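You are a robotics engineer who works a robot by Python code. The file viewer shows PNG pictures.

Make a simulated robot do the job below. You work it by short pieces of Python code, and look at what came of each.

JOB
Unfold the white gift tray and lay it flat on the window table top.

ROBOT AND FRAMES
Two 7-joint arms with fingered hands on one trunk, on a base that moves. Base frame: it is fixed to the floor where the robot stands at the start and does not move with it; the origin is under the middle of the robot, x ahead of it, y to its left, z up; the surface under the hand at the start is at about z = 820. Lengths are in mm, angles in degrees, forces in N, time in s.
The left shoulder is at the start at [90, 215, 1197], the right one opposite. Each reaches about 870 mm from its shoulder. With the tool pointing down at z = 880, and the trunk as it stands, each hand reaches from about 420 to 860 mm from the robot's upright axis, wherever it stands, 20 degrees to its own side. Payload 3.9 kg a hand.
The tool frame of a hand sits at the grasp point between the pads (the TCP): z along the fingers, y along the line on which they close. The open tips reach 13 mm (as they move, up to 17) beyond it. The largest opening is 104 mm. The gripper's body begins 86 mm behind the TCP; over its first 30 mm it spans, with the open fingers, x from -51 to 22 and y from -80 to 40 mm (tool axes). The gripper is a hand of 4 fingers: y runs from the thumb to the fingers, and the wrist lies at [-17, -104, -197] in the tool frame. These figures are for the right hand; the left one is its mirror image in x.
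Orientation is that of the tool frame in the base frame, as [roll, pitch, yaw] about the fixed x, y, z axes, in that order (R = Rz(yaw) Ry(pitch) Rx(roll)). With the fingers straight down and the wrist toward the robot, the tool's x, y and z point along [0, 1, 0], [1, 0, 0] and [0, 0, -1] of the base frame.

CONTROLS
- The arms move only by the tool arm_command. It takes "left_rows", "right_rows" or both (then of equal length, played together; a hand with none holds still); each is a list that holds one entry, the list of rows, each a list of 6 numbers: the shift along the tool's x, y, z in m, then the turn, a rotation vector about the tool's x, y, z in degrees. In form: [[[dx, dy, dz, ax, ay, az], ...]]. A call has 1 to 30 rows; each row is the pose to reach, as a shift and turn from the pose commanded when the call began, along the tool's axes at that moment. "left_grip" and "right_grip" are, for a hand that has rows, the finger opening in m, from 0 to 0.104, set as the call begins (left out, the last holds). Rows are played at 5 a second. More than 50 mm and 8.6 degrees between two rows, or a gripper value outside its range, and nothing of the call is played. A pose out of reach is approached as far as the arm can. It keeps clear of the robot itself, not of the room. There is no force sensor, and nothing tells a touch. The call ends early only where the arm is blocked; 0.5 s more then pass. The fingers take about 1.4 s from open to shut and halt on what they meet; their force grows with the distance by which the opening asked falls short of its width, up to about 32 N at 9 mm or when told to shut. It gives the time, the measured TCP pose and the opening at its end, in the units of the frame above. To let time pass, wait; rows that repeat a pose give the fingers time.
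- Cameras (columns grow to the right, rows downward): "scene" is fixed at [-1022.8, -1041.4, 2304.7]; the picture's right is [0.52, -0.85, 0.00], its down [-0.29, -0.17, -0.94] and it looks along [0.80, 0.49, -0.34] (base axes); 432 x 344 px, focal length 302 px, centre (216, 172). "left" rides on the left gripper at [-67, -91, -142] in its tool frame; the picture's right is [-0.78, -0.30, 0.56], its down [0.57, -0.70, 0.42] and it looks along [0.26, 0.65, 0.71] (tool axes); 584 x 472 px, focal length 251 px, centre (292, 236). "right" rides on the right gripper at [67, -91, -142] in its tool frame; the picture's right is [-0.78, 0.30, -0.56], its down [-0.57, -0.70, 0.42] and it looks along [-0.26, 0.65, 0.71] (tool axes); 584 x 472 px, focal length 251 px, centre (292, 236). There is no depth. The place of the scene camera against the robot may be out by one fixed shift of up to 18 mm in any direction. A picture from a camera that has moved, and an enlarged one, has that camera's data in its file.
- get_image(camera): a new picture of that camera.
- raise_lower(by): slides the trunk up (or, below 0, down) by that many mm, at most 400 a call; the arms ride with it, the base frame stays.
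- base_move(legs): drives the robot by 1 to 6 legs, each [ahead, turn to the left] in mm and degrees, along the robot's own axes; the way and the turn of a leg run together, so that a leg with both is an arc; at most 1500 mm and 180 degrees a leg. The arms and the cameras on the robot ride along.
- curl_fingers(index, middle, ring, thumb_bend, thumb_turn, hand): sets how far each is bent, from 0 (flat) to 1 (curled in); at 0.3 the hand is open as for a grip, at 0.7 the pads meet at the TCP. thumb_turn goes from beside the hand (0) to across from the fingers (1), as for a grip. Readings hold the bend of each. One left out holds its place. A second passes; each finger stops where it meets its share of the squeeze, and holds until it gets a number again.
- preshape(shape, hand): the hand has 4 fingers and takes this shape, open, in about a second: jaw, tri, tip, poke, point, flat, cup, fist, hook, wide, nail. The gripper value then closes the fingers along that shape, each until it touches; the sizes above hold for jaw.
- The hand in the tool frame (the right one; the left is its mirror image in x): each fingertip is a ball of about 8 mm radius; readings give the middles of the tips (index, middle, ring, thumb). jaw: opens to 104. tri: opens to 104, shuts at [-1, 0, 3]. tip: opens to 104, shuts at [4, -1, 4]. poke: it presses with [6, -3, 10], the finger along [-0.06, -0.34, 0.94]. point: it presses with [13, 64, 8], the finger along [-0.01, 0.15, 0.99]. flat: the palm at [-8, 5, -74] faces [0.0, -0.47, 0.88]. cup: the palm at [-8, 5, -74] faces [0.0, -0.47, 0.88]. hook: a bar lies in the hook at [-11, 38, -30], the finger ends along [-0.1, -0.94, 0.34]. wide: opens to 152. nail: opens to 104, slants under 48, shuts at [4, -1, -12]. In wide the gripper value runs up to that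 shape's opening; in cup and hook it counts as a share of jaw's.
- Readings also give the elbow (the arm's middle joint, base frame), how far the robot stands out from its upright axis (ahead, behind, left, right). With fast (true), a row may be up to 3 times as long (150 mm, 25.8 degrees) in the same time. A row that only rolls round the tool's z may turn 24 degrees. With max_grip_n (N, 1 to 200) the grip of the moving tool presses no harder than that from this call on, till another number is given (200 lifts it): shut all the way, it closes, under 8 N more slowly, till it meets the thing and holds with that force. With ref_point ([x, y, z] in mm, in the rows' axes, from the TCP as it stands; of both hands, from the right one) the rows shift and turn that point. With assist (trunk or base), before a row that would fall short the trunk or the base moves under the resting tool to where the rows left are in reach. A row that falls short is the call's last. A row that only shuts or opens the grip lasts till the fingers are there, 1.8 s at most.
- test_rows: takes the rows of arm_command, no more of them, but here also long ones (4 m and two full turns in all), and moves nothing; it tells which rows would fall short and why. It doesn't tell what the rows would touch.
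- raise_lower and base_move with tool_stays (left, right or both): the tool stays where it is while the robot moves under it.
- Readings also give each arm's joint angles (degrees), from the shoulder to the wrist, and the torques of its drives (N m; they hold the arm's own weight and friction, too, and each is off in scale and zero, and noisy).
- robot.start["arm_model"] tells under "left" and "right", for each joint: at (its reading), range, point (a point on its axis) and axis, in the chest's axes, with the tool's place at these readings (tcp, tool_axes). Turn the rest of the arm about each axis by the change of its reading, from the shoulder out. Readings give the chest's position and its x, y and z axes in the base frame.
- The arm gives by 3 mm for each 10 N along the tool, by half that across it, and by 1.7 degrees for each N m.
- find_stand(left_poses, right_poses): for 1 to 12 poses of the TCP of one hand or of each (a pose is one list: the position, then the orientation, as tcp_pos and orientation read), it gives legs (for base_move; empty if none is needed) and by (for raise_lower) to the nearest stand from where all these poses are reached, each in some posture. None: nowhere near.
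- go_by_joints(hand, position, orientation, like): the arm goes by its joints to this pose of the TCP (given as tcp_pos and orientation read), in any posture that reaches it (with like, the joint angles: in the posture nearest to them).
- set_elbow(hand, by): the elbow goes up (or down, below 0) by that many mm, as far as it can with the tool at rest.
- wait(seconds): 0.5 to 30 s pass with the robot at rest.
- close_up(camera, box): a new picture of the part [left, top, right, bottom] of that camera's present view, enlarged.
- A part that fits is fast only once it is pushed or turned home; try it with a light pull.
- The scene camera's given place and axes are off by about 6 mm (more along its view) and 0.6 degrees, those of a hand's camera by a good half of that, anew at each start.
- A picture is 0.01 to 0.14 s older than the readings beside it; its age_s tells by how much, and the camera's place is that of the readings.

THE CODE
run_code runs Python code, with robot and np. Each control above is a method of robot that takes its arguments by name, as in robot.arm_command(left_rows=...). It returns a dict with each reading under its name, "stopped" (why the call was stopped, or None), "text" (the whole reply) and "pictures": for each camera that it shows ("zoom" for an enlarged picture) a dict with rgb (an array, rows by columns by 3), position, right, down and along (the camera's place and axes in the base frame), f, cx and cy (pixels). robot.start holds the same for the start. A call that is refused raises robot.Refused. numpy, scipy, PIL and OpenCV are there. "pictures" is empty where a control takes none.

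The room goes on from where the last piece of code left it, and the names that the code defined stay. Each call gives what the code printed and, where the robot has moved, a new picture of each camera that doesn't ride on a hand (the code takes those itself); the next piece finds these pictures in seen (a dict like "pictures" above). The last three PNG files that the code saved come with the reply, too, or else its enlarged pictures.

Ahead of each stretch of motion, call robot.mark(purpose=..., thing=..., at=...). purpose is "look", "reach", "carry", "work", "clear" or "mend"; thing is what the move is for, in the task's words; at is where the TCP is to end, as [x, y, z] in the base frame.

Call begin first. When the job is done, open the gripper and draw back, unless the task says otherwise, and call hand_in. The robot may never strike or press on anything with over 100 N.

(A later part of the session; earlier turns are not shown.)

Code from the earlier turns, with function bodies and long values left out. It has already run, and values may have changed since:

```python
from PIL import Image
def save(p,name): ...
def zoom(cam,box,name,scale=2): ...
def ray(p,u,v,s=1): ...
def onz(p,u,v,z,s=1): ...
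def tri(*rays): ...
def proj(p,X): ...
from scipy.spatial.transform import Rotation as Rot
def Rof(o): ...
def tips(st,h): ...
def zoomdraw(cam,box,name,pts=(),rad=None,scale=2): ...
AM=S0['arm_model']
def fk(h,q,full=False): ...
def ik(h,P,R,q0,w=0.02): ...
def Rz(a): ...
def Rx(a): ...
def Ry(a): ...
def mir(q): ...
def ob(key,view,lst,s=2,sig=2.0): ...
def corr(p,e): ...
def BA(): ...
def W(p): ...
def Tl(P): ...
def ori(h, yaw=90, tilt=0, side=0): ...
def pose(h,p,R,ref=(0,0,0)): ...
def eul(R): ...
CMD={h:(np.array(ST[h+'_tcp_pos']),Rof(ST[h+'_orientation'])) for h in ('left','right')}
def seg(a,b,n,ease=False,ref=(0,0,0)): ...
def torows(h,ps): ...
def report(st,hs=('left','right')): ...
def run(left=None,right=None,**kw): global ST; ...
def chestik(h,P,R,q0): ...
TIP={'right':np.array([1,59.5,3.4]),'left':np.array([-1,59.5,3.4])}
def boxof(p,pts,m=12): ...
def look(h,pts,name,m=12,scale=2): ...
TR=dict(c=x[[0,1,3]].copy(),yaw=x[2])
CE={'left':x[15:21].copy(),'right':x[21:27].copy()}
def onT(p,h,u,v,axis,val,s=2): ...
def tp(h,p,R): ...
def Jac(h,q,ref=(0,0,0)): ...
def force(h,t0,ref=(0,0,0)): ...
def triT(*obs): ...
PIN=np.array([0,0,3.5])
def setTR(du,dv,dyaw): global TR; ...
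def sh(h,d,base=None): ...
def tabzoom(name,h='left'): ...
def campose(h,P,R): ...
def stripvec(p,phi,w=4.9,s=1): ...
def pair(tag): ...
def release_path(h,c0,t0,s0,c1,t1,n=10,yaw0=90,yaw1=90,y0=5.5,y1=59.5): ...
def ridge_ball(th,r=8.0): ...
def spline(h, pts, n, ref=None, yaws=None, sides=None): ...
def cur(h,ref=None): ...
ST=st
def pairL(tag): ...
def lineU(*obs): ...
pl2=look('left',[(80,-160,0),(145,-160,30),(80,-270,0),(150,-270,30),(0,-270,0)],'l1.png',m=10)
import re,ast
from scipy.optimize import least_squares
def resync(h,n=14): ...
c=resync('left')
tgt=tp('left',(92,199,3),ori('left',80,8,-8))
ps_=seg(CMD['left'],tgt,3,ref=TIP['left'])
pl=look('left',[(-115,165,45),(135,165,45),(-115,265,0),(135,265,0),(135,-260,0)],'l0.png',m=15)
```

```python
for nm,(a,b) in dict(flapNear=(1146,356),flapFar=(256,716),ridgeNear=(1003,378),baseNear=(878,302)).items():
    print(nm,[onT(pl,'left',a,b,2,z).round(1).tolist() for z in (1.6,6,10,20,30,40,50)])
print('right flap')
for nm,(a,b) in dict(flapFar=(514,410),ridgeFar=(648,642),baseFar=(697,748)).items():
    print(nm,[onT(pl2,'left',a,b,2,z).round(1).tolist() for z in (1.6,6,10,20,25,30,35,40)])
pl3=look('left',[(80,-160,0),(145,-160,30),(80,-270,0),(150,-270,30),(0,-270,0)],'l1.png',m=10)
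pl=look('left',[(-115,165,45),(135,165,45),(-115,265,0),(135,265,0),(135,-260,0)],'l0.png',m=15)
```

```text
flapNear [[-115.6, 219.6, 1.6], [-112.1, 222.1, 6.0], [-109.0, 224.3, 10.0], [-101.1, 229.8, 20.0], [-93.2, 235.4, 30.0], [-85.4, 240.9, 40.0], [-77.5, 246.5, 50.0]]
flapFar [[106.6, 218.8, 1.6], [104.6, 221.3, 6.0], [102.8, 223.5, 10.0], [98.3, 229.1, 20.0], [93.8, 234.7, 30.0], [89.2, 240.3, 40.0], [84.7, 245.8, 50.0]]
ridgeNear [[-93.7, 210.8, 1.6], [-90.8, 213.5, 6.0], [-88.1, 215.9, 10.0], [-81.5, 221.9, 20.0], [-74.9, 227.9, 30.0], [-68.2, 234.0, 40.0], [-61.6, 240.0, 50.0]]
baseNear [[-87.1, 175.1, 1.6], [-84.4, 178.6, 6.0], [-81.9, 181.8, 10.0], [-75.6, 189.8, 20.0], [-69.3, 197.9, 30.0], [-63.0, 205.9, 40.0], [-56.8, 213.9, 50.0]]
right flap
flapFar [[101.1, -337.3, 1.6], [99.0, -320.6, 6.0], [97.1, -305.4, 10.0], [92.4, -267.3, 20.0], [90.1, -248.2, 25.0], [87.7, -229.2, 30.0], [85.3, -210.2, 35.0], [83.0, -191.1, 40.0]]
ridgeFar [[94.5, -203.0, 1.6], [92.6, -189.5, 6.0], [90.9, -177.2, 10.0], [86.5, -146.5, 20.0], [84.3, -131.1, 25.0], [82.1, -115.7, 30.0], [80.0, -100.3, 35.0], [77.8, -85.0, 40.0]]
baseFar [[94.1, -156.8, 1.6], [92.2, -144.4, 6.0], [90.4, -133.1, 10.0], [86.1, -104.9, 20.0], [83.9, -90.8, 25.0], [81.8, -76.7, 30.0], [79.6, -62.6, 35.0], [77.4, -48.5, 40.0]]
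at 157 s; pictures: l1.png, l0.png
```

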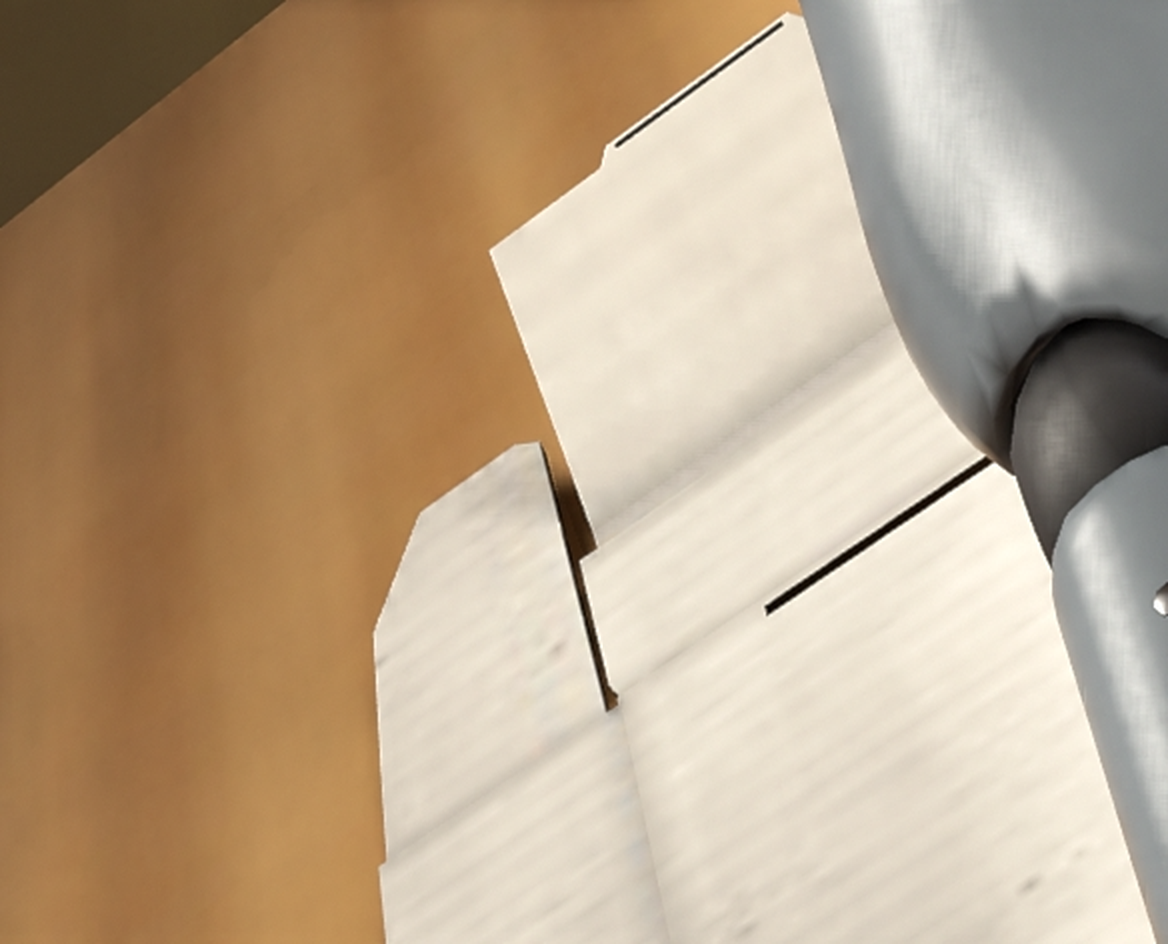

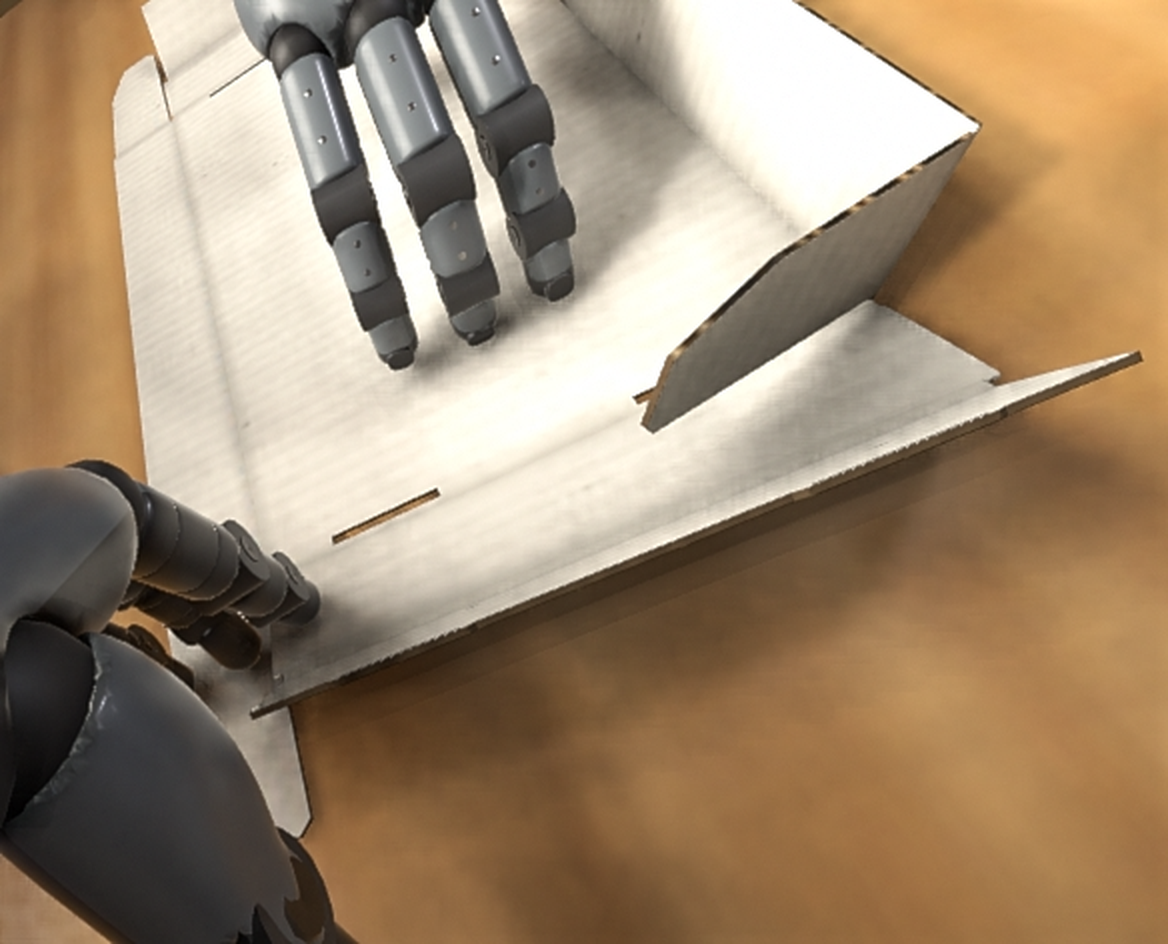

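```python
pts=[[92,199,3,8],[84,198,18,8],[45,194,26,8],[-2,189,27,8]]
ps_=spline('left',pts,6,yaws=[80,82,87,90],sides=[-8,-6,-2,0])
robot.mark(purpose='reach',thing='near left ear of the white gift tray',at=ps_[-1][0].round().tolist())
run(left=ps_)
pl=look('left',[(-115,165,45),(135,165,45),(-115,265,0),(135,265,0),(135,-260,0)],'l0.png',m=15)
ps=zoom('scene',[215,245,300,305],'s0.png')
pr=zoom('right',[230,40,500,260],'r0.png')
```

```text
t 159.1 stopped None
["left joints allow a turn about the tool's z of: [70.0, -140.0]"]
left tcp [  2.  248.4  37.3] dev [ 3.   0.9 -1.4] rot [-0.1 -0.1  0.3] w 95.9 bend [0.3, 0.3, 0.3, 0.37, 0.98] q [ 51.  38. -48.  88.  81. -75. -40.]
   tips [[-9.6, 190.5, 26.3], [13.6, 189.3, 24.9], [37.9, 188.6, 29.2], [2.3, 308.2, 44.5]]
right tcp [-9.4 30.   0.7] dev [ 1.6  6.  11.7] rot [ 3.8 -1.  -0.7] w 150.8 bend [0.14, 0.15, 0.13, 0.0, 0.96] q [ 38.  41. -34.  88.  81. -78. -58.]
   tips [[-22.9, 113.3, 10.1], [2.2, 114.7, 10.8], [28.6, 113.4, 14.1], [-11.0, -51.1, 19.2]]
at 161 s; pictures: scene, l0.png, s0.png, r0.png
```

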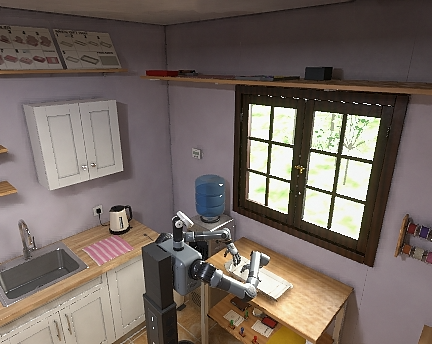

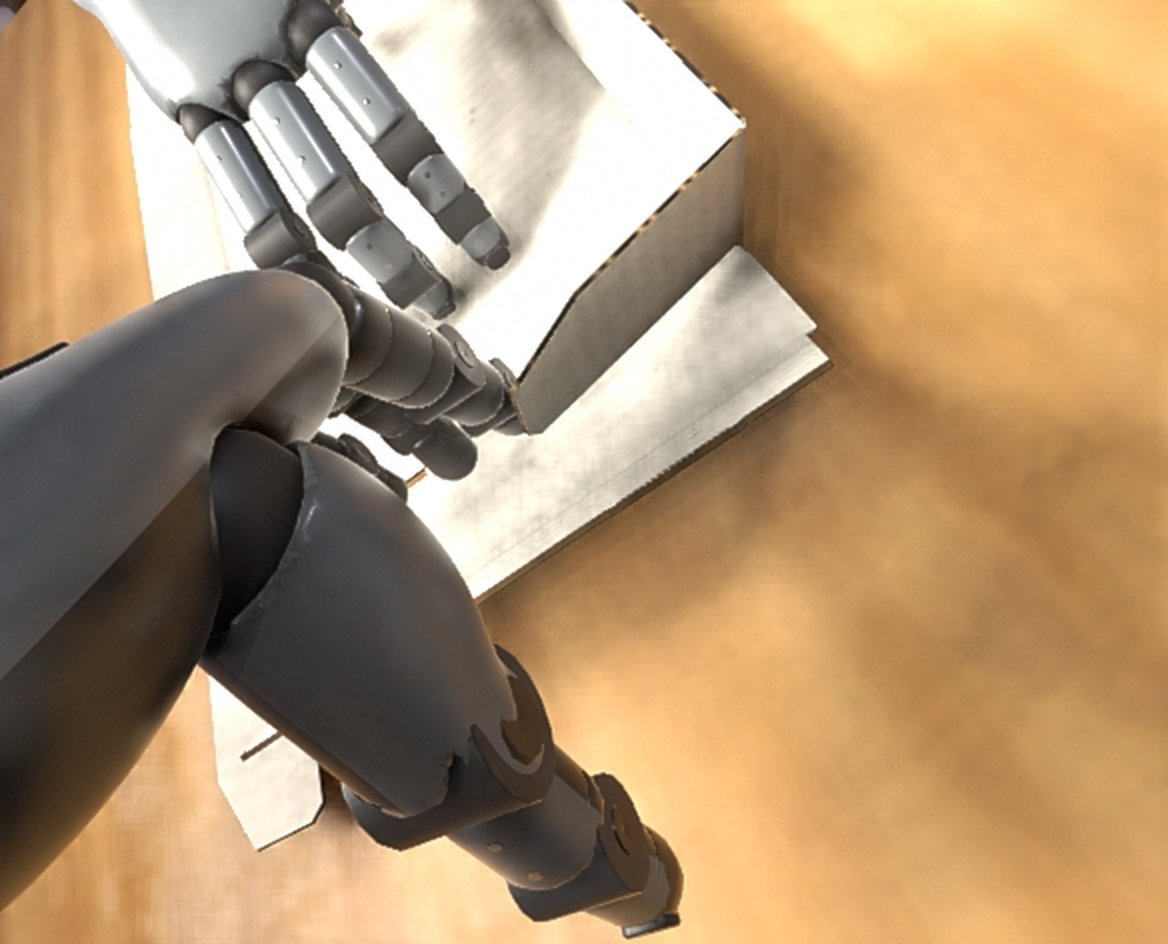

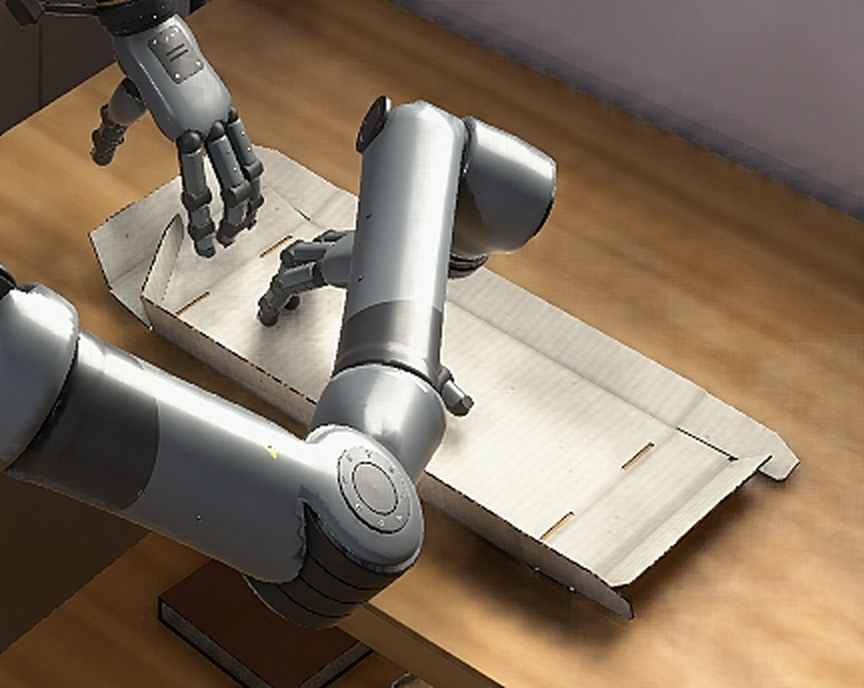

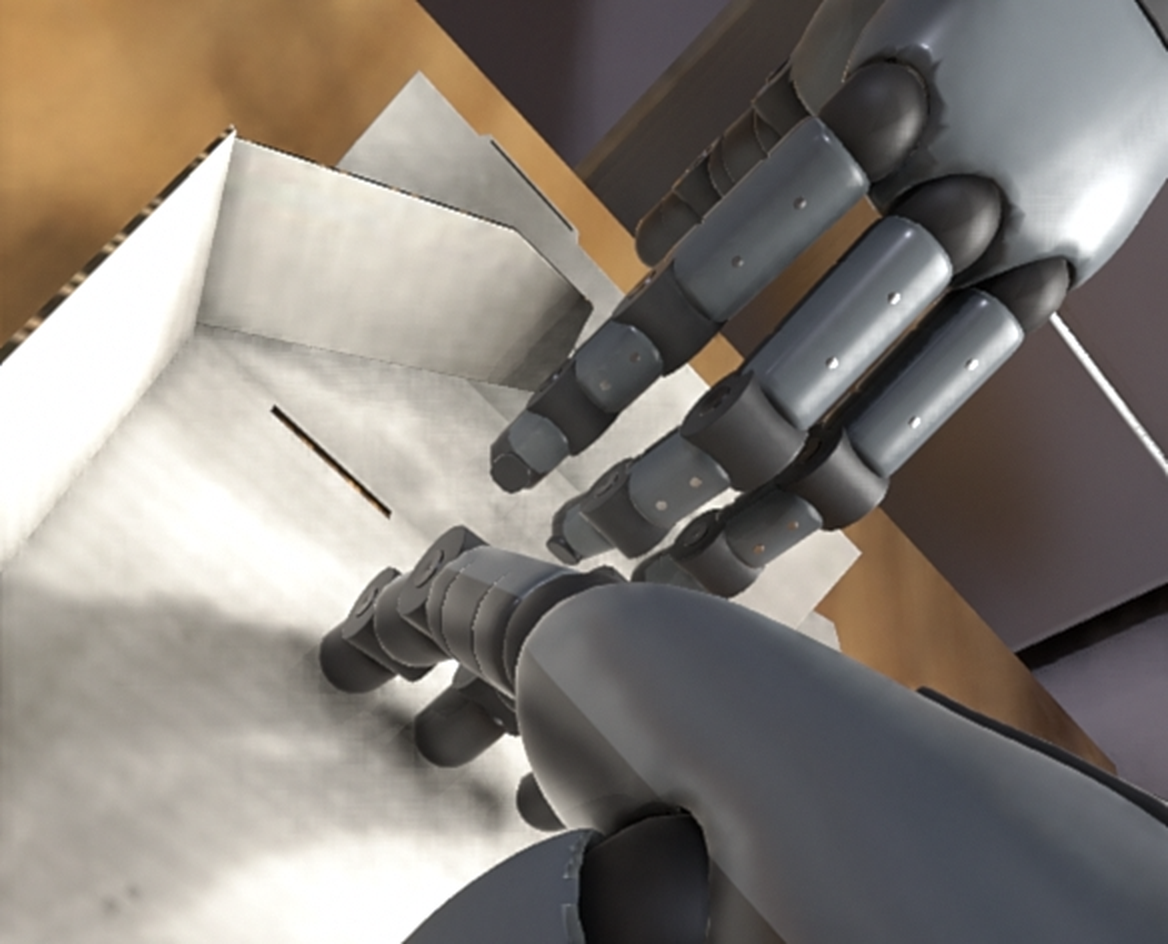

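```python
CMD['left']=sh('left',(2.5,0.9,-1.4)); c0=cur('left'); print(c0)
pts=[[*c0,8],[-18,191,26,8],[-31,201,25,8],[-48,221,22,8],[-70,232,21,8],[-90,234,22,8]]
ps_=spline('left',pts,11)
robot.mark(purpose='work',thing='near left ear of the white gift tray',at=ps_[-1][0].round().tolist())
print(robot.test_rows(left_rows=torows('left',ps_))['text'][:60])
run(left=ps_)
pl=look('left',[(-140,165,45),(135,165,45),(-140,265,0),(135,265,0),(135,-260,0),(-135,-260,0)],'l0.png',m=15)
ps=zoom('scene',[215,245,300,305],'s0.png')
pr=zoom('right',[200,20,500,260],'r0.png')
```

```text
[  0.5 189.9  25.6]
every row is in reach
left fingertips at the last pose, as n
t 163.6 stopped None
["left joints allow a turn about the tool's z of: [160.0, -120.0]"]
left tcp [-88.7 292.7  35.1] dev [0.3 0.3 1.4] rot [-0.5 -0.3  0.8] w 95.8 bend [0.3, 0.3, 0.3, 0.37, 0.98] q [ 37.  52. -43. 113.  80. -73. -33.]
   tips [[-99.8, 234.7, 24.5], [-76.6, 233.6, 23.2], [-52.3, 233.2, 27.6], [-89.0, 352.7, 41.8]]
right tcp [-10.4  30.8   3.2] dev [ 0.6  6.8 14.2] rot [ 3.8 -1.  -0.3] w 150.8 bend [0.14, 0.16, 0.13, 0.0, 0.96] q [ 38.  41. -34.  88.  82. -78. -58.]
   tips [[-24.5, 114.0, 12.6], [0.7, 115.4, 11.7], [26.9, 114.4, 16.6], [-11.4, -50.3, 21.7]]
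at 165 s; pictures: scene, l0.png, s0.png, r0.png
```

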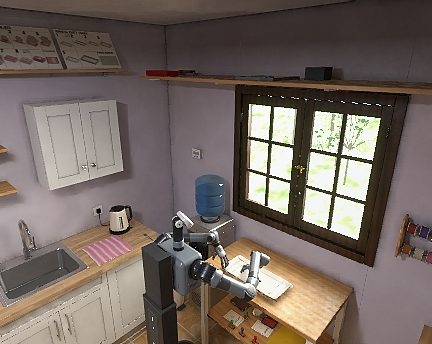

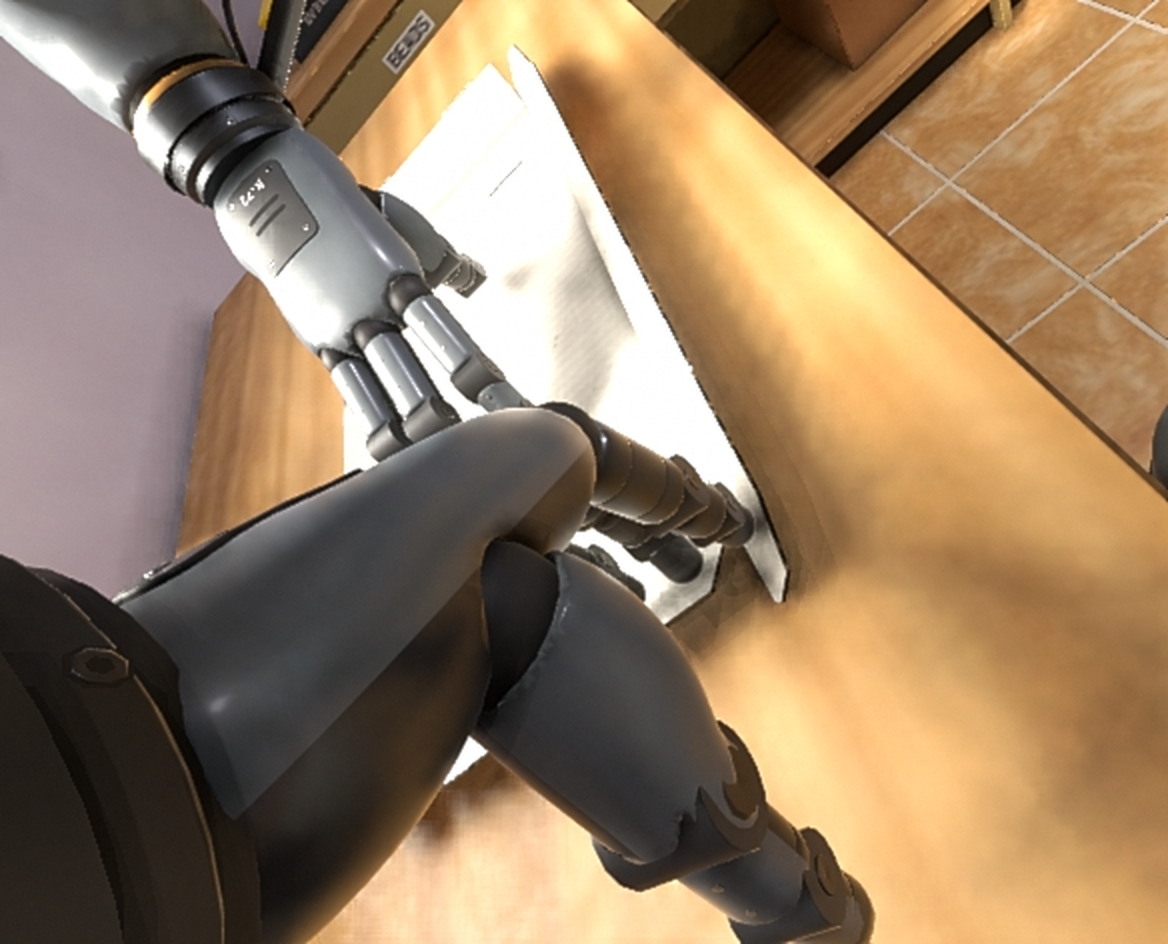

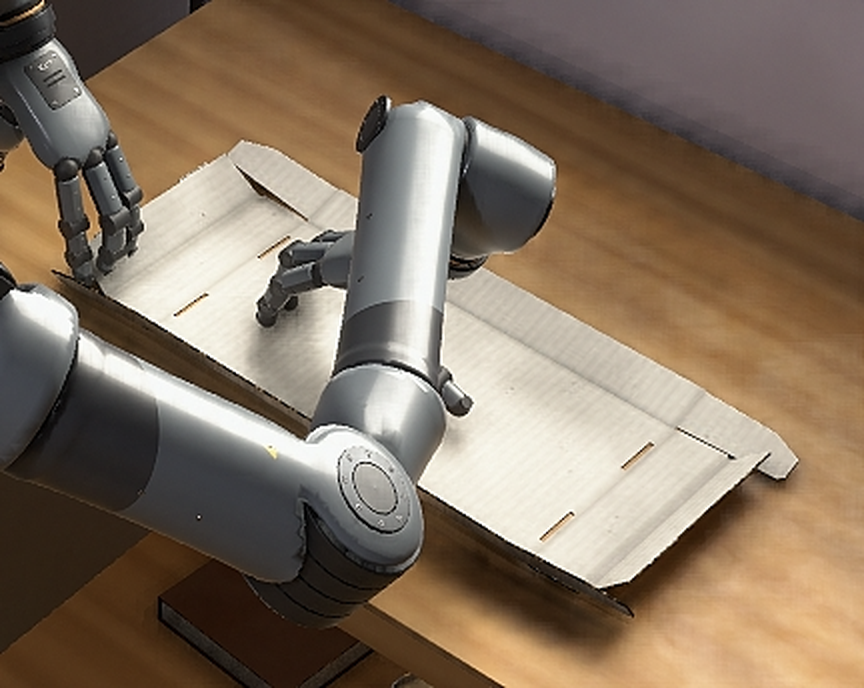

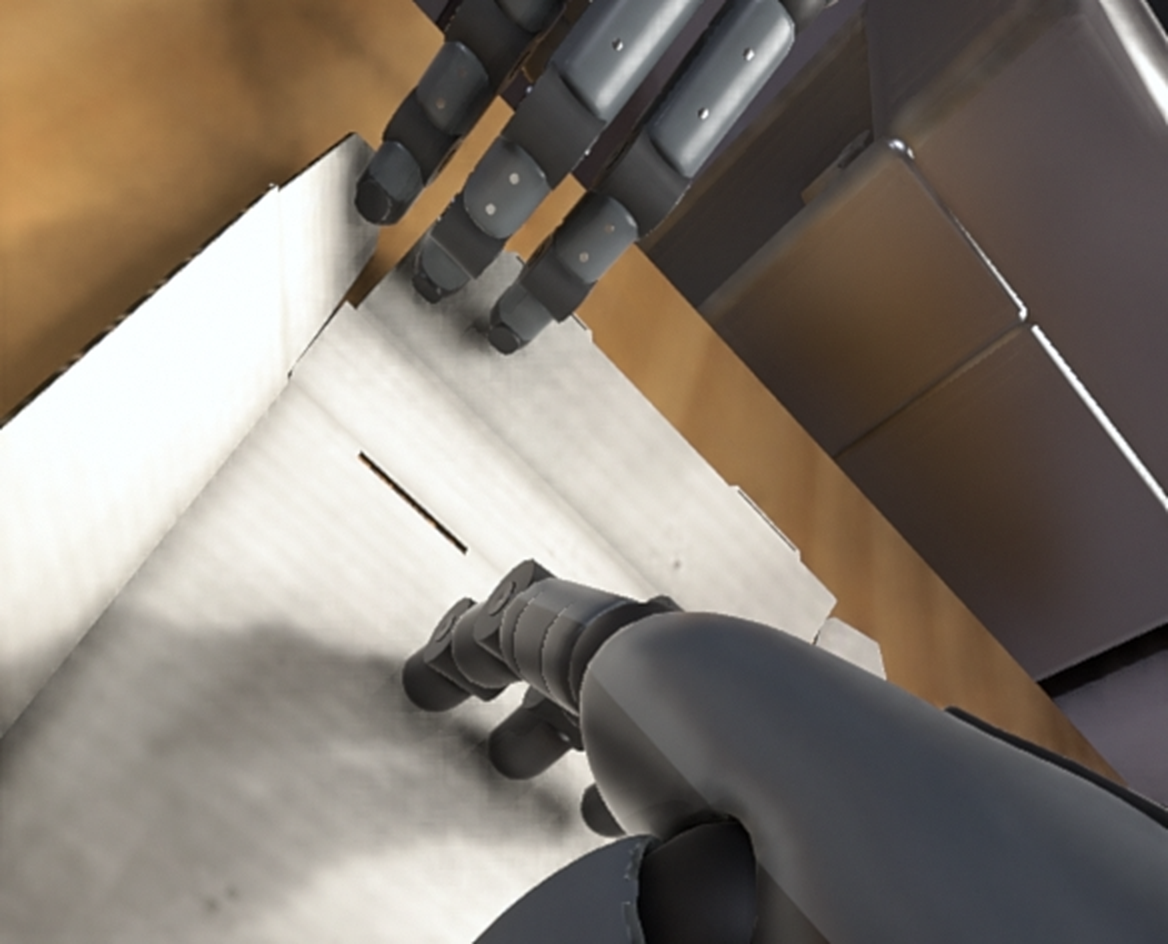

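```python
ps_=spline('left',[[-90,234,22,8],[-98,225,17,8],[-104,209,11,8],[-106,199,4,8]],6,sides=[0,2,5,6])
robot.mark(purpose='work',thing='near side wall of the white gift tray',at=ps_[-1][0].round().tolist())
print(robot.test_rows(left_rows=torows('left',ps_))['text'][:60])
run(left=ps_)
pl=look('left',[(-140,165,45),(135,165,45),(-140,265,0),(135,265,0),(135,-260,0),(-135,-260,0)],'l0.png',m=15)
ps=zoom('scene',[215,245,300,305],'s0.png')
pr=zoom('right',[200,20,500,260],'r0.png')
```

```text
every row is in reach
left fingertips at the last pose, as n
t 167.3 stopped None
["left joints allow a turn about the tool's z of: [180.0, -150.0]"]
left tcp [-105.6  258.    21.7] dev [-0.3  0.6  5.9] rot [-1.3 -0.4  0.3] w 94.8 bend [0.31, 0.33, 0.3, 0.37, 0.98] q [ 35.  51. -47. 119.  69. -68. -29.]
   tips [[-116.9, 200.0, 11.6], [-94.6, 203.6, 12.8], [-69.9, 197.6, 18.8], [-105.3, 318.0, 27.6]]
right tcp [-10.6  29.    2.2] dev [ 0.4  5.  13.2] rot [ 3.6 -1.2 -0.2] w 150.7 bend [0.14, 0.16, 0.13, 0.0, 0.96] q [ 38.  41. -34.  88.  82. -79. -58.]
   tips [[-24.9, 112.2, 11.3], [0.4, 113.7, 10.5], [26.6, 112.7, 15.4], [-11.5, -52.0, 21.0]]
at 169 s; pictures: scene, l0.png, s0.png, r0.png
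```

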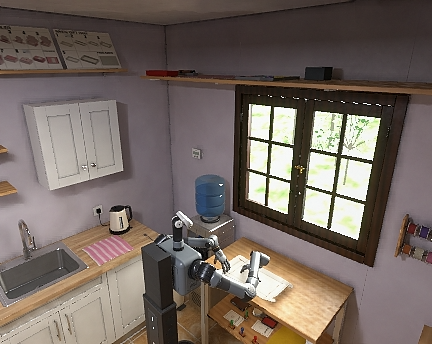

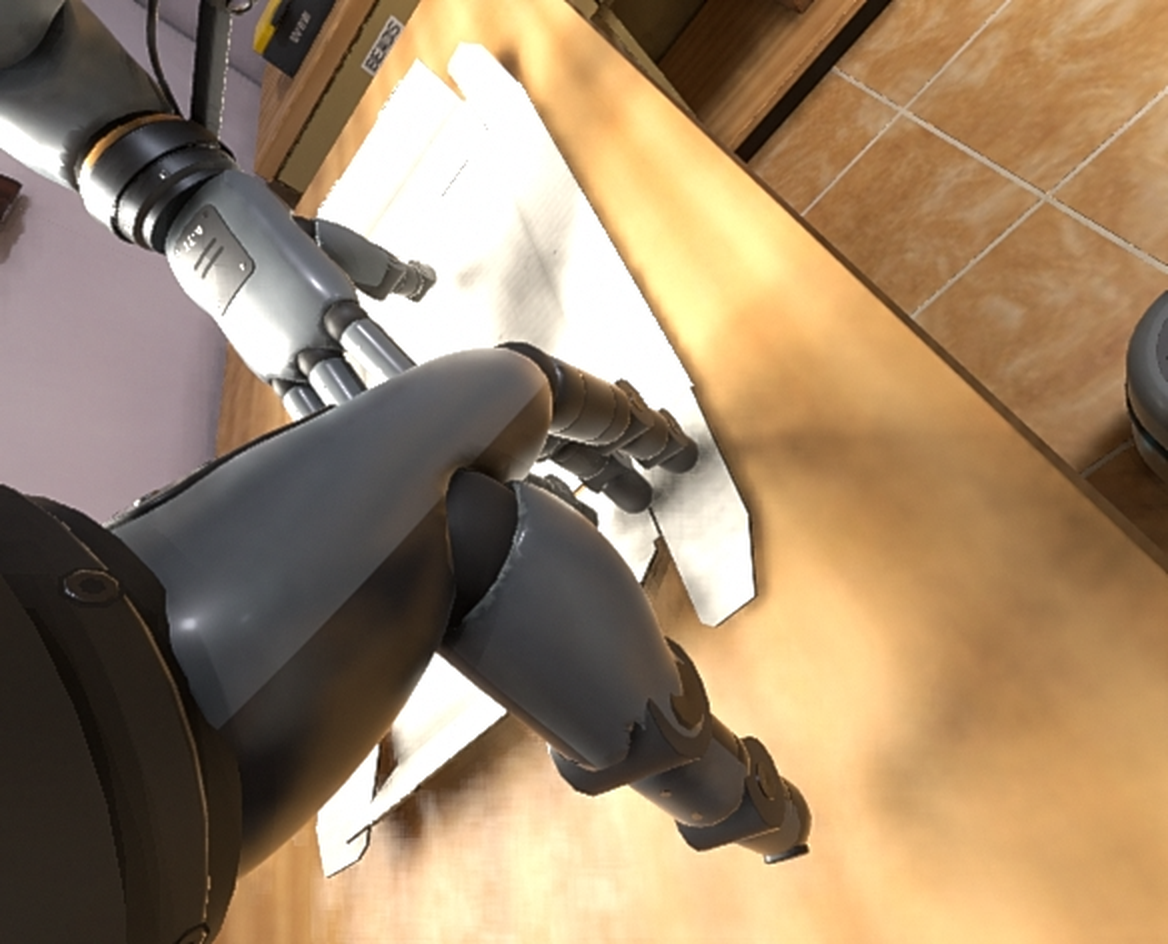

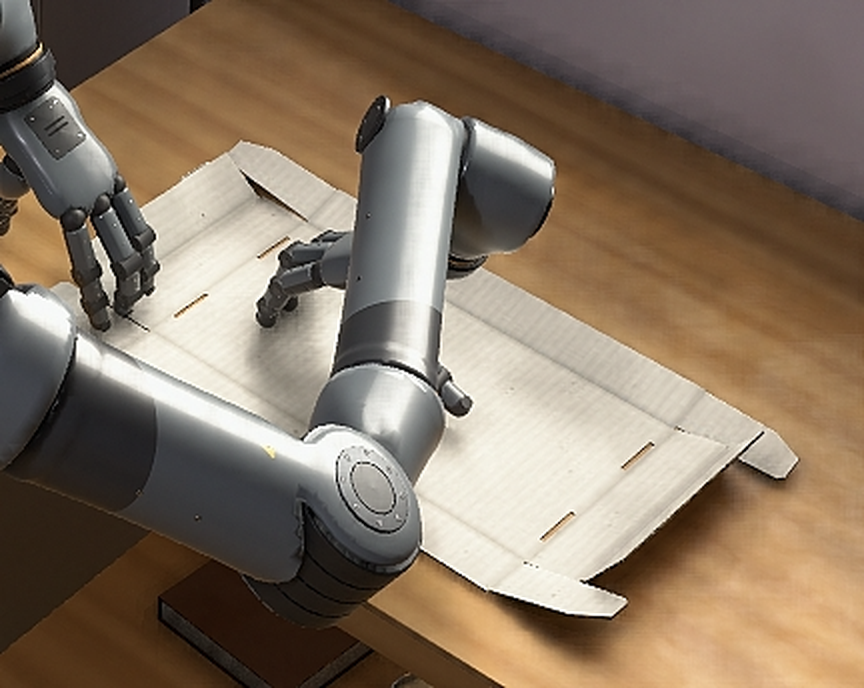

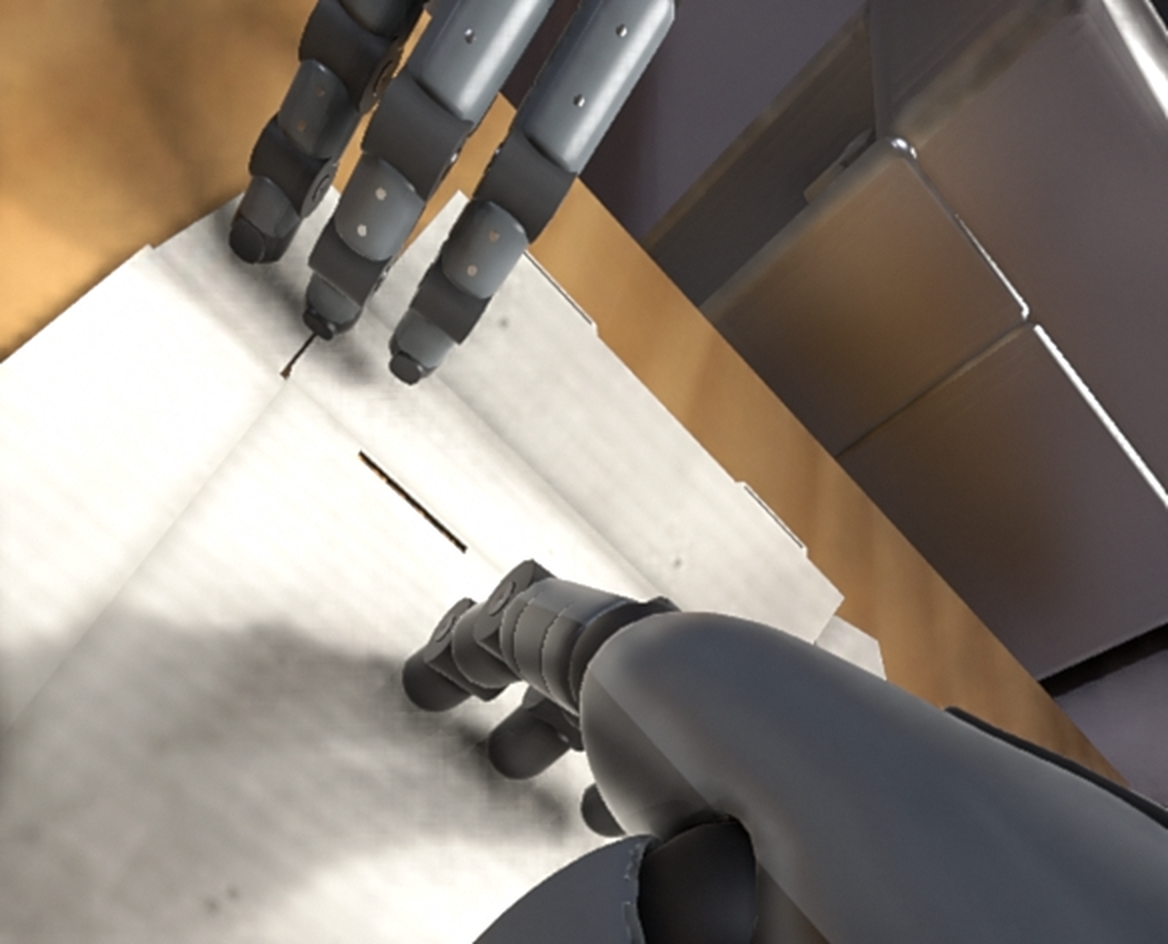

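```python
psR=zoom('scene',[258,276,298,308],'s0.png')
psL=zoom('scene',[218,254,258,286],'s1.png')
plR=look('left',[(-135,-160,0),(135,-160,0),(-135,-260,40),(135,-260,40),(-135,-260,0)],'l0.png',m=6)
```

```text
at 172 s; pictures: s0.png, s1.png, l0.png
```

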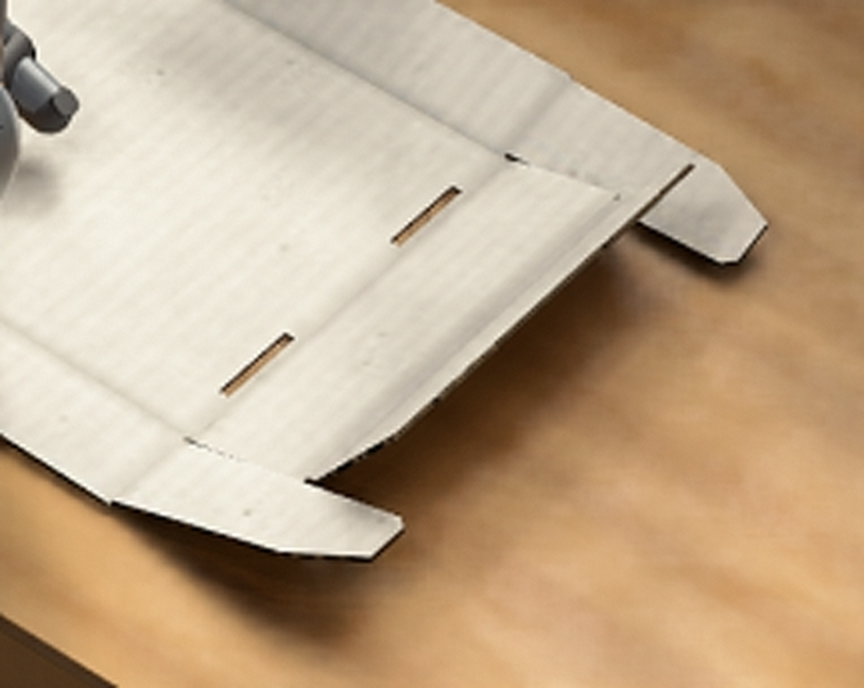

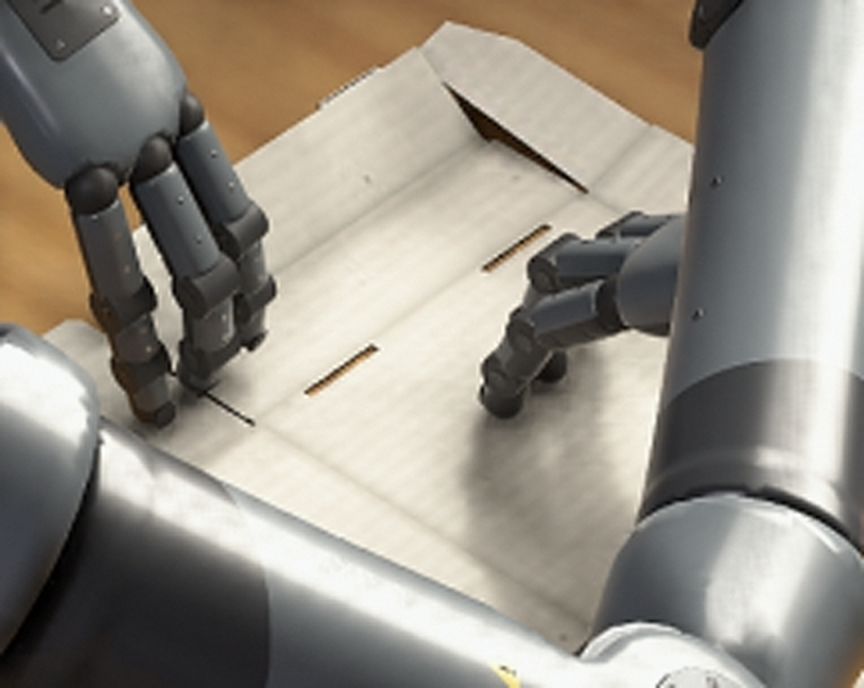

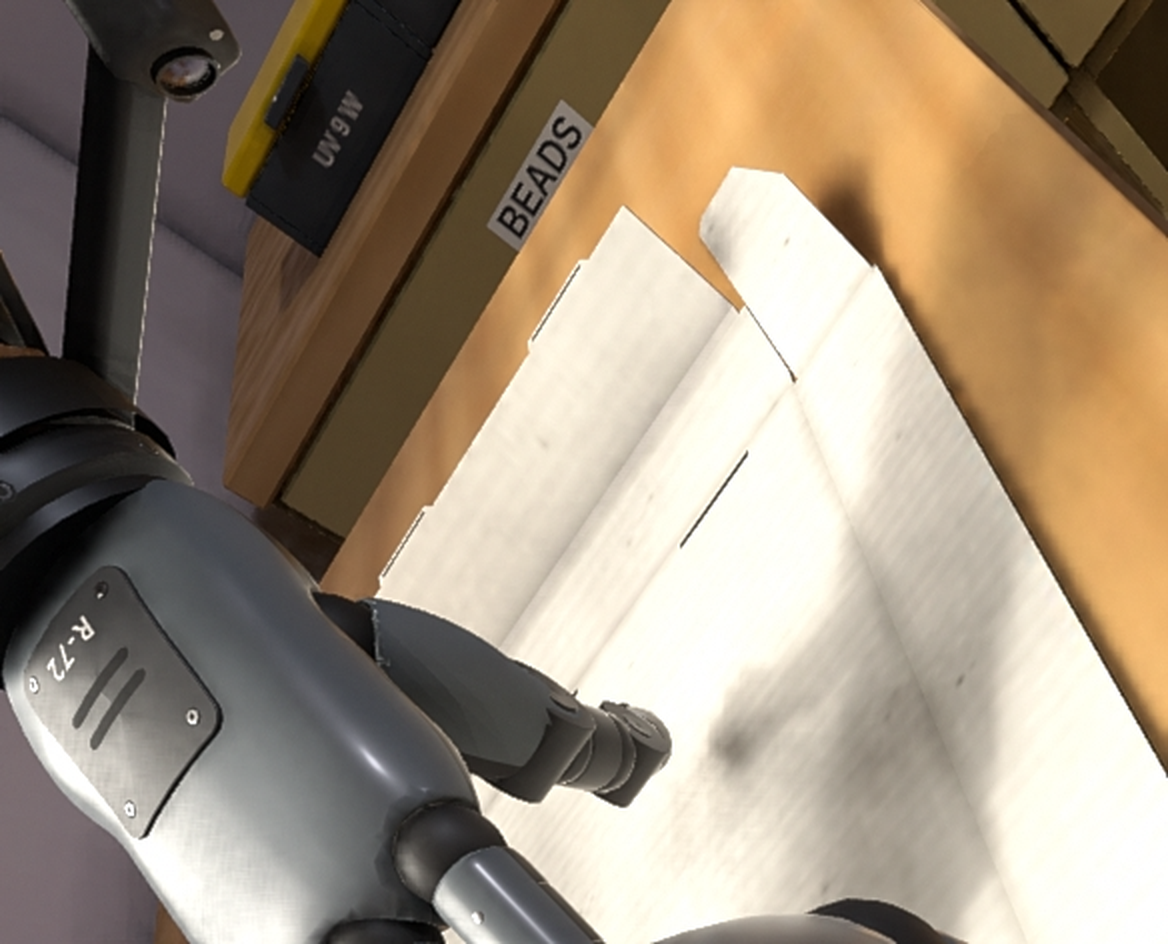

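```python
def blank(x):
    # x: dict of angles (deg); returns named points in the blank's own frame
    P={}; HL,HW=171.5,91.
    for e,sv in (('L',1),('R',-1)):
        a=np.radians(x.get('b'+e,0)); t=np.radians(x.get('t'+e,0))
        r=np.array([HL+41*np.cos(a),41*np.sin(a)]); s=r+4.3*np.array([np.cos(a+t/2),np.sin(a+t/2)]); f=s+40*np.array([np.cos(a+t),np.sin(a+t)])
        for n,su in (('n',-1),('f',1)):
            P['floor'+n+e]=np.array([su*HW,sv*HL,1.6]); P['ridge'+n+e]=np.array([su*92,sv*r[0],1.6+r[1]]); P['flap'+n+e]=np.array([su*85.5,sv*f[0],1.6+f[1]])
            w=np.radians(x.get('w'+n,0)); q=np.radians(x.get('e'+n+e,0))
            ew=np.array([su*np.cos(w),0,np.sin(w)]); nw=np.array([-su*np.sin(w),0,np.cos(w)]); el=np.array([0,sv*np.cos(q),0])+nw*np.sin(q)
            o=P['floor'+n+e]
            P['wall'+n+e]=o+42*ew; P['earc'+n+e]=o+40*ew+x.get('lc',58)*el; P['eart'+n+e]=o+x.get('wt',26)*ew+x.get('le',84)*el; P['eari'+n+e]=o+x.get('wi',6)*ew+x.get('le',84)*el
    return P
def fitblank(obs,keys,x0=None,cams=('scene',)):
    x0=dict(x0 or {})
    def f(z):
        x=dict(x0); x.update(zip(keys,z[6:])); P=blank(x); r=[]
        for p,h,pts in obs:
            pp=p if h=='scene' else corr(p,CE[h])
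            for k,uv in pts.items():
                X=W(Rz(z[2])@P[k]+[z[0],z[1],0])+(z[3:6] if h=='scene' else 0)
                d=np.linalg.norm(X-np.array(p['position']))
                r+=list((proj(pp,X)-np.array(uv)/2)*d/p['f']*(1 if h=='scene' else 0.7))
        return np.r_[r,z[3:6]*0.02,(z[0]-2.5)*0.1,(z[1]-2.5)*0.1,z[2]*0.1]
    r=least_squares(f,np.r_[2.5,2.5,0,0,0,0,[x0.get(k,10) for k in keys]])
    print('pose',r.x[:6].round(1),'rms',np.std(r.fun).round(2)); x=dict(x0); x.update(zip(keys,r.x[6:].round(1))); print(x); return x,r.x[:6]
obs=[(psR,'scene',dict(floornR=(188,441),floorfR=(507,156),ridgenR=(309,482),ridgefR=(618,197),flapnR=(393,436),flapfR=(692,166),wallnR=(108,503),earcnR=(280,551),eartnR=(371,556),earinR=(403,527),wallfR=(570,76),earcfR=(722,168),eartfR=(767,224),earifR=(737,261))),
(psL,'scene',dict(floornL=(254,424),floorfL=(588,192),wallfL=(655,125),earcfL=(518,38),eartfL=(447,22),earifL=(422,48),ridgefL=(490,138),flapfL=(420,46))),
(plR,'left',dict(floornR=(795,381),ridgenR=(746,306),flapnR=(624,207),wallnR=(877,264),earcnR=(782,173),eartnR=(734,168),earinR=(700,218)))]
x,z=fitblank(obs,['bR','tR','bL','tL','wn','wf','enR','efR','efL','lc','wt','le','wi'],dict(lc=58,wt=26,le=84,wi=6))
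print({k:v.round(0).tolist() for k,v in blank(x).items() if k[:4] in('flap','eart','ridg','earc')})
```

```text
pose [ -1.   18.    1.    3.1  10.6 -20.7] rms 1.28
{'lc': np.float64(59.7), 'wt': np.float64(25.5), 'le': np.float64(84.0), 'wi': np.float64(8.0), 'bR': np.float64(11.9), 'tR': np.float64(38.0), 'bL': np.float64(3.6), 'tL': np.float64(38.7), 'wn': np.float64(2.5), 'wf': np.float64(12.4), 'enR': np.float64(14.3), 'efR': np.float64(0.9), 'efL': np.float64(13.7)}
{'ridgenL': [-92.0, 212.0, 4.0], 'flapnL': [-86.0, 246.0, 33.0], 'earcnL': [-131.0, 231.0, 3.0], 'eartnL': [-116.0, 256.0, 3.0], 'ridgefL': [92.0, 212.0, 4.0], 'flapfL': [86.0, 246.0, 33.0], 'earcfL': [127.0, 230.0, 24.0], 'eartfL': [112.0, 253.0, 27.0], 'ridgenR': [-92.0, -212.0, 10.0], 'flapnR': [-86.0, -241.0, 43.0], 'earcnR': [-130.0, -229.0, 18.0], 'eartnR': [-116.0, -253.0, 23.0], 'ridgefR': [92.0, -212.0, 10.0], 'flapfR': [86.0, -241.0, 43.0], 'earcfR': [130.0, -231.0, 11.0], 'eartfR': [116.0, -255.0, 8.0]}
at 172 s; pictures: none, as the robot has not moved
```

```python
from PIL import ImageDraw
ps=zoom('scene',[180,200,290,300],'s0.png')
im=Image.open('s0.png'); d=ImageDraw.Draw(im)
off=np.array([3.1,10.6,-20.7])+Rz(TR['yaw'])@np.array([-3.5,15.5,0])
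def dot(X,c,r=4):
    a=proj(ps,X+off)*2; d.ellipse([a[0]-r,a[1]-r,a[0]+r,a[1]+r],outline=c,width=2)
for h,sx in (('left',1),('right',-1)):
    P=np.array(ST[h+'_tcp_pos']); R=Rof(ST[h+'_orientation'])
    w=P+R@np.array([17*sx,-104,-197]); print(h,'wrist',Tl(w).round(),'elbow',Tl(ST[h+'_elbow']).round())
    dot(w,'red'); dot(np.array(ST[h+'_elbow']),'yellow'); dot(w-R@np.array([0,.602,.7985])*50,'lime'); dot(P+R@np.array([-67*sx,-91,-142]),'cyan')
    for t in tips(ST,h): dot(t,'magenta',3)
dot(W((-37,490,203)),'blue'); dot(W((-37,490,0)),'blue')
im.save('s0.png')
```

```text
left wrist [-111.  338.  230.] elbow [-336.  607.  207.]
right wrist [ -2. -63. 205.] elbow [-329. -183.  195.]
at 174 s; pictures: s0.png
```

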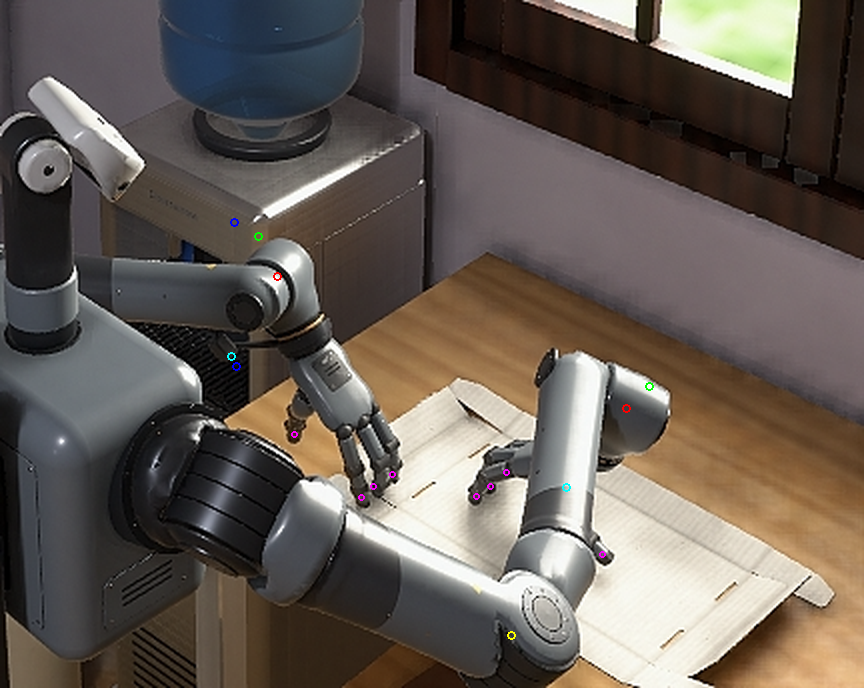

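```python
o1,d1=ray(ps,258,219,2); o1=o1-off
X,e=tri((o1,d1),ray(corr(pr,CE['right']),897,148,2)); print('dispenser corner',Tl(X).round(),e)
def oriP(h,tilt,lean=0,yaw=90):
    # lean: turn about the pinch's own axis (tool y); + leans the wrist toward the robot
    sg=1 if h=='left' else -1
    return ori(h,yaw,tilt)@Ry(sg*lean)
def armpts(h,P,R,q0):
    q=chestik(h,P,R,q0); return q
for lean in (0,15,-15):
    R=oriP('left',-40,lean); print(lean,(Rz(-TR['yaw'])@R@np.array([17,-104,-197])).round(),(Rz(-TR['yaw'])@R@np.array([-67,-91,-142])).round())
```

```text
dispenser corner [ 91. 605.  79.] [26.2, 26.2]
0 [ 17. 206.  84.] [-67. 161.  50.]
15 [-35. 205.  82.] [-101.  147.   33.]
-15 [ 67. 199.  76.] [-28. 169.  60.]
at 174 s; pictures: none, as the robot has not moved
```

```python
o=Tl(o1); dd=d1@Rz(TR['yaw']); print('corner at z',[(z_,(o+dd*(z_-o[2])/dd[2]).round().tolist()) for z_ in (180,203,230)])
def e2(a): a=np.radians(a); return np.array([np.cos(a),np.sin(a)])
def pinpt(h,al,ph,u,vb,dp=24):
    p=np.array([vb,1.0])+41*e2(al)+4.3*e2((al+ph)/2)+dp*e2(ph); return np.array([u,p[0] if h=='left' else -p[0],p[1]])
def elbow_of(h,q):
    A=AM[h]; R=np.eye(3); T=np.zeros(3)
    for i in range(3):
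        ax=np.array(A['axis'][i]); pt=np.array(A['point'][i]); Ri=Rot.from_rotvec(ax*np.radians(q[i]-A['at'][i])).as_matrix()
        T=T+R@(pt-Ri@pt); R=R@Ri
    return Tl(np.array(ST['chest axes']).T@(R@np.array(A['point'][3])+T)+ST['chest position'])
q=np.array(ST['left_joint angles']); print(q,elbow_of('left',q).round())
keys=[]
for al,tl in ((12,-22),(40,-28),(70,-34),(95,-40)):
    R=oriP('left',tl,0); p=pose('left',pinpt('left',al,90+tl if al>12 else 50,-3,174),R,PIN); keys.append(p)
    q,err=chestik('left',*p,q); print(al,tl,Tl(p[0]).round(),'wrist',Tl(p[0]+R@[17,-104,-197]).round(),'elbow',elbow_of('left',q).round(),q.round(),round(err,1))
print(robot.test_rows(left_rows=torows('left',keys))['text'])
```

```text
corner at z [(180, [15.0, 503.0, 180.0]), (203, [-11.0, 475.0, 203.0]), (230, [-42.0, 443.0, 230.0])]
[ 34.6  50.7 -47.1 119.   68.9 -67.6 -29.3] [-339.  606.  210.]
12 -22 [ -3. 235.  33.] wrist [ 14. 405. 177.] elbow [-312.  540.  177.] [ 37.  34. -29.  84.  97. -69. -62.] 0.0
40 -28 [ -3. 221.  55.] wrist [ 14. 405. 180.] elbow [-314.  536.  172.] [ 36.  33. -26.  84. 101. -69. -64.] 0.0
70 -34 [ -3. 205.  66.] wrist [ 14. 402. 171.] elbow [-316.  527.  164.] [ 35.  30. -23.  83. 104. -69. -66.] 0.0
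95 -40 [ -3. 189.  67.] wrist [ 14. 396. 151.] elbow [-319.  513.  155.] [ 34.  27. -21.  80. 107. -69. -70.] 0.0
every row is in reach
left fingertips at the last pose, as now bent (base frame): [[721.0, -217.0, 924.0], [743.0, -223.0, 924.0], [767.0, -227.0, 927.0], [754.0, -130.0, 848.0]]
at 176 s; pictures: scene
```

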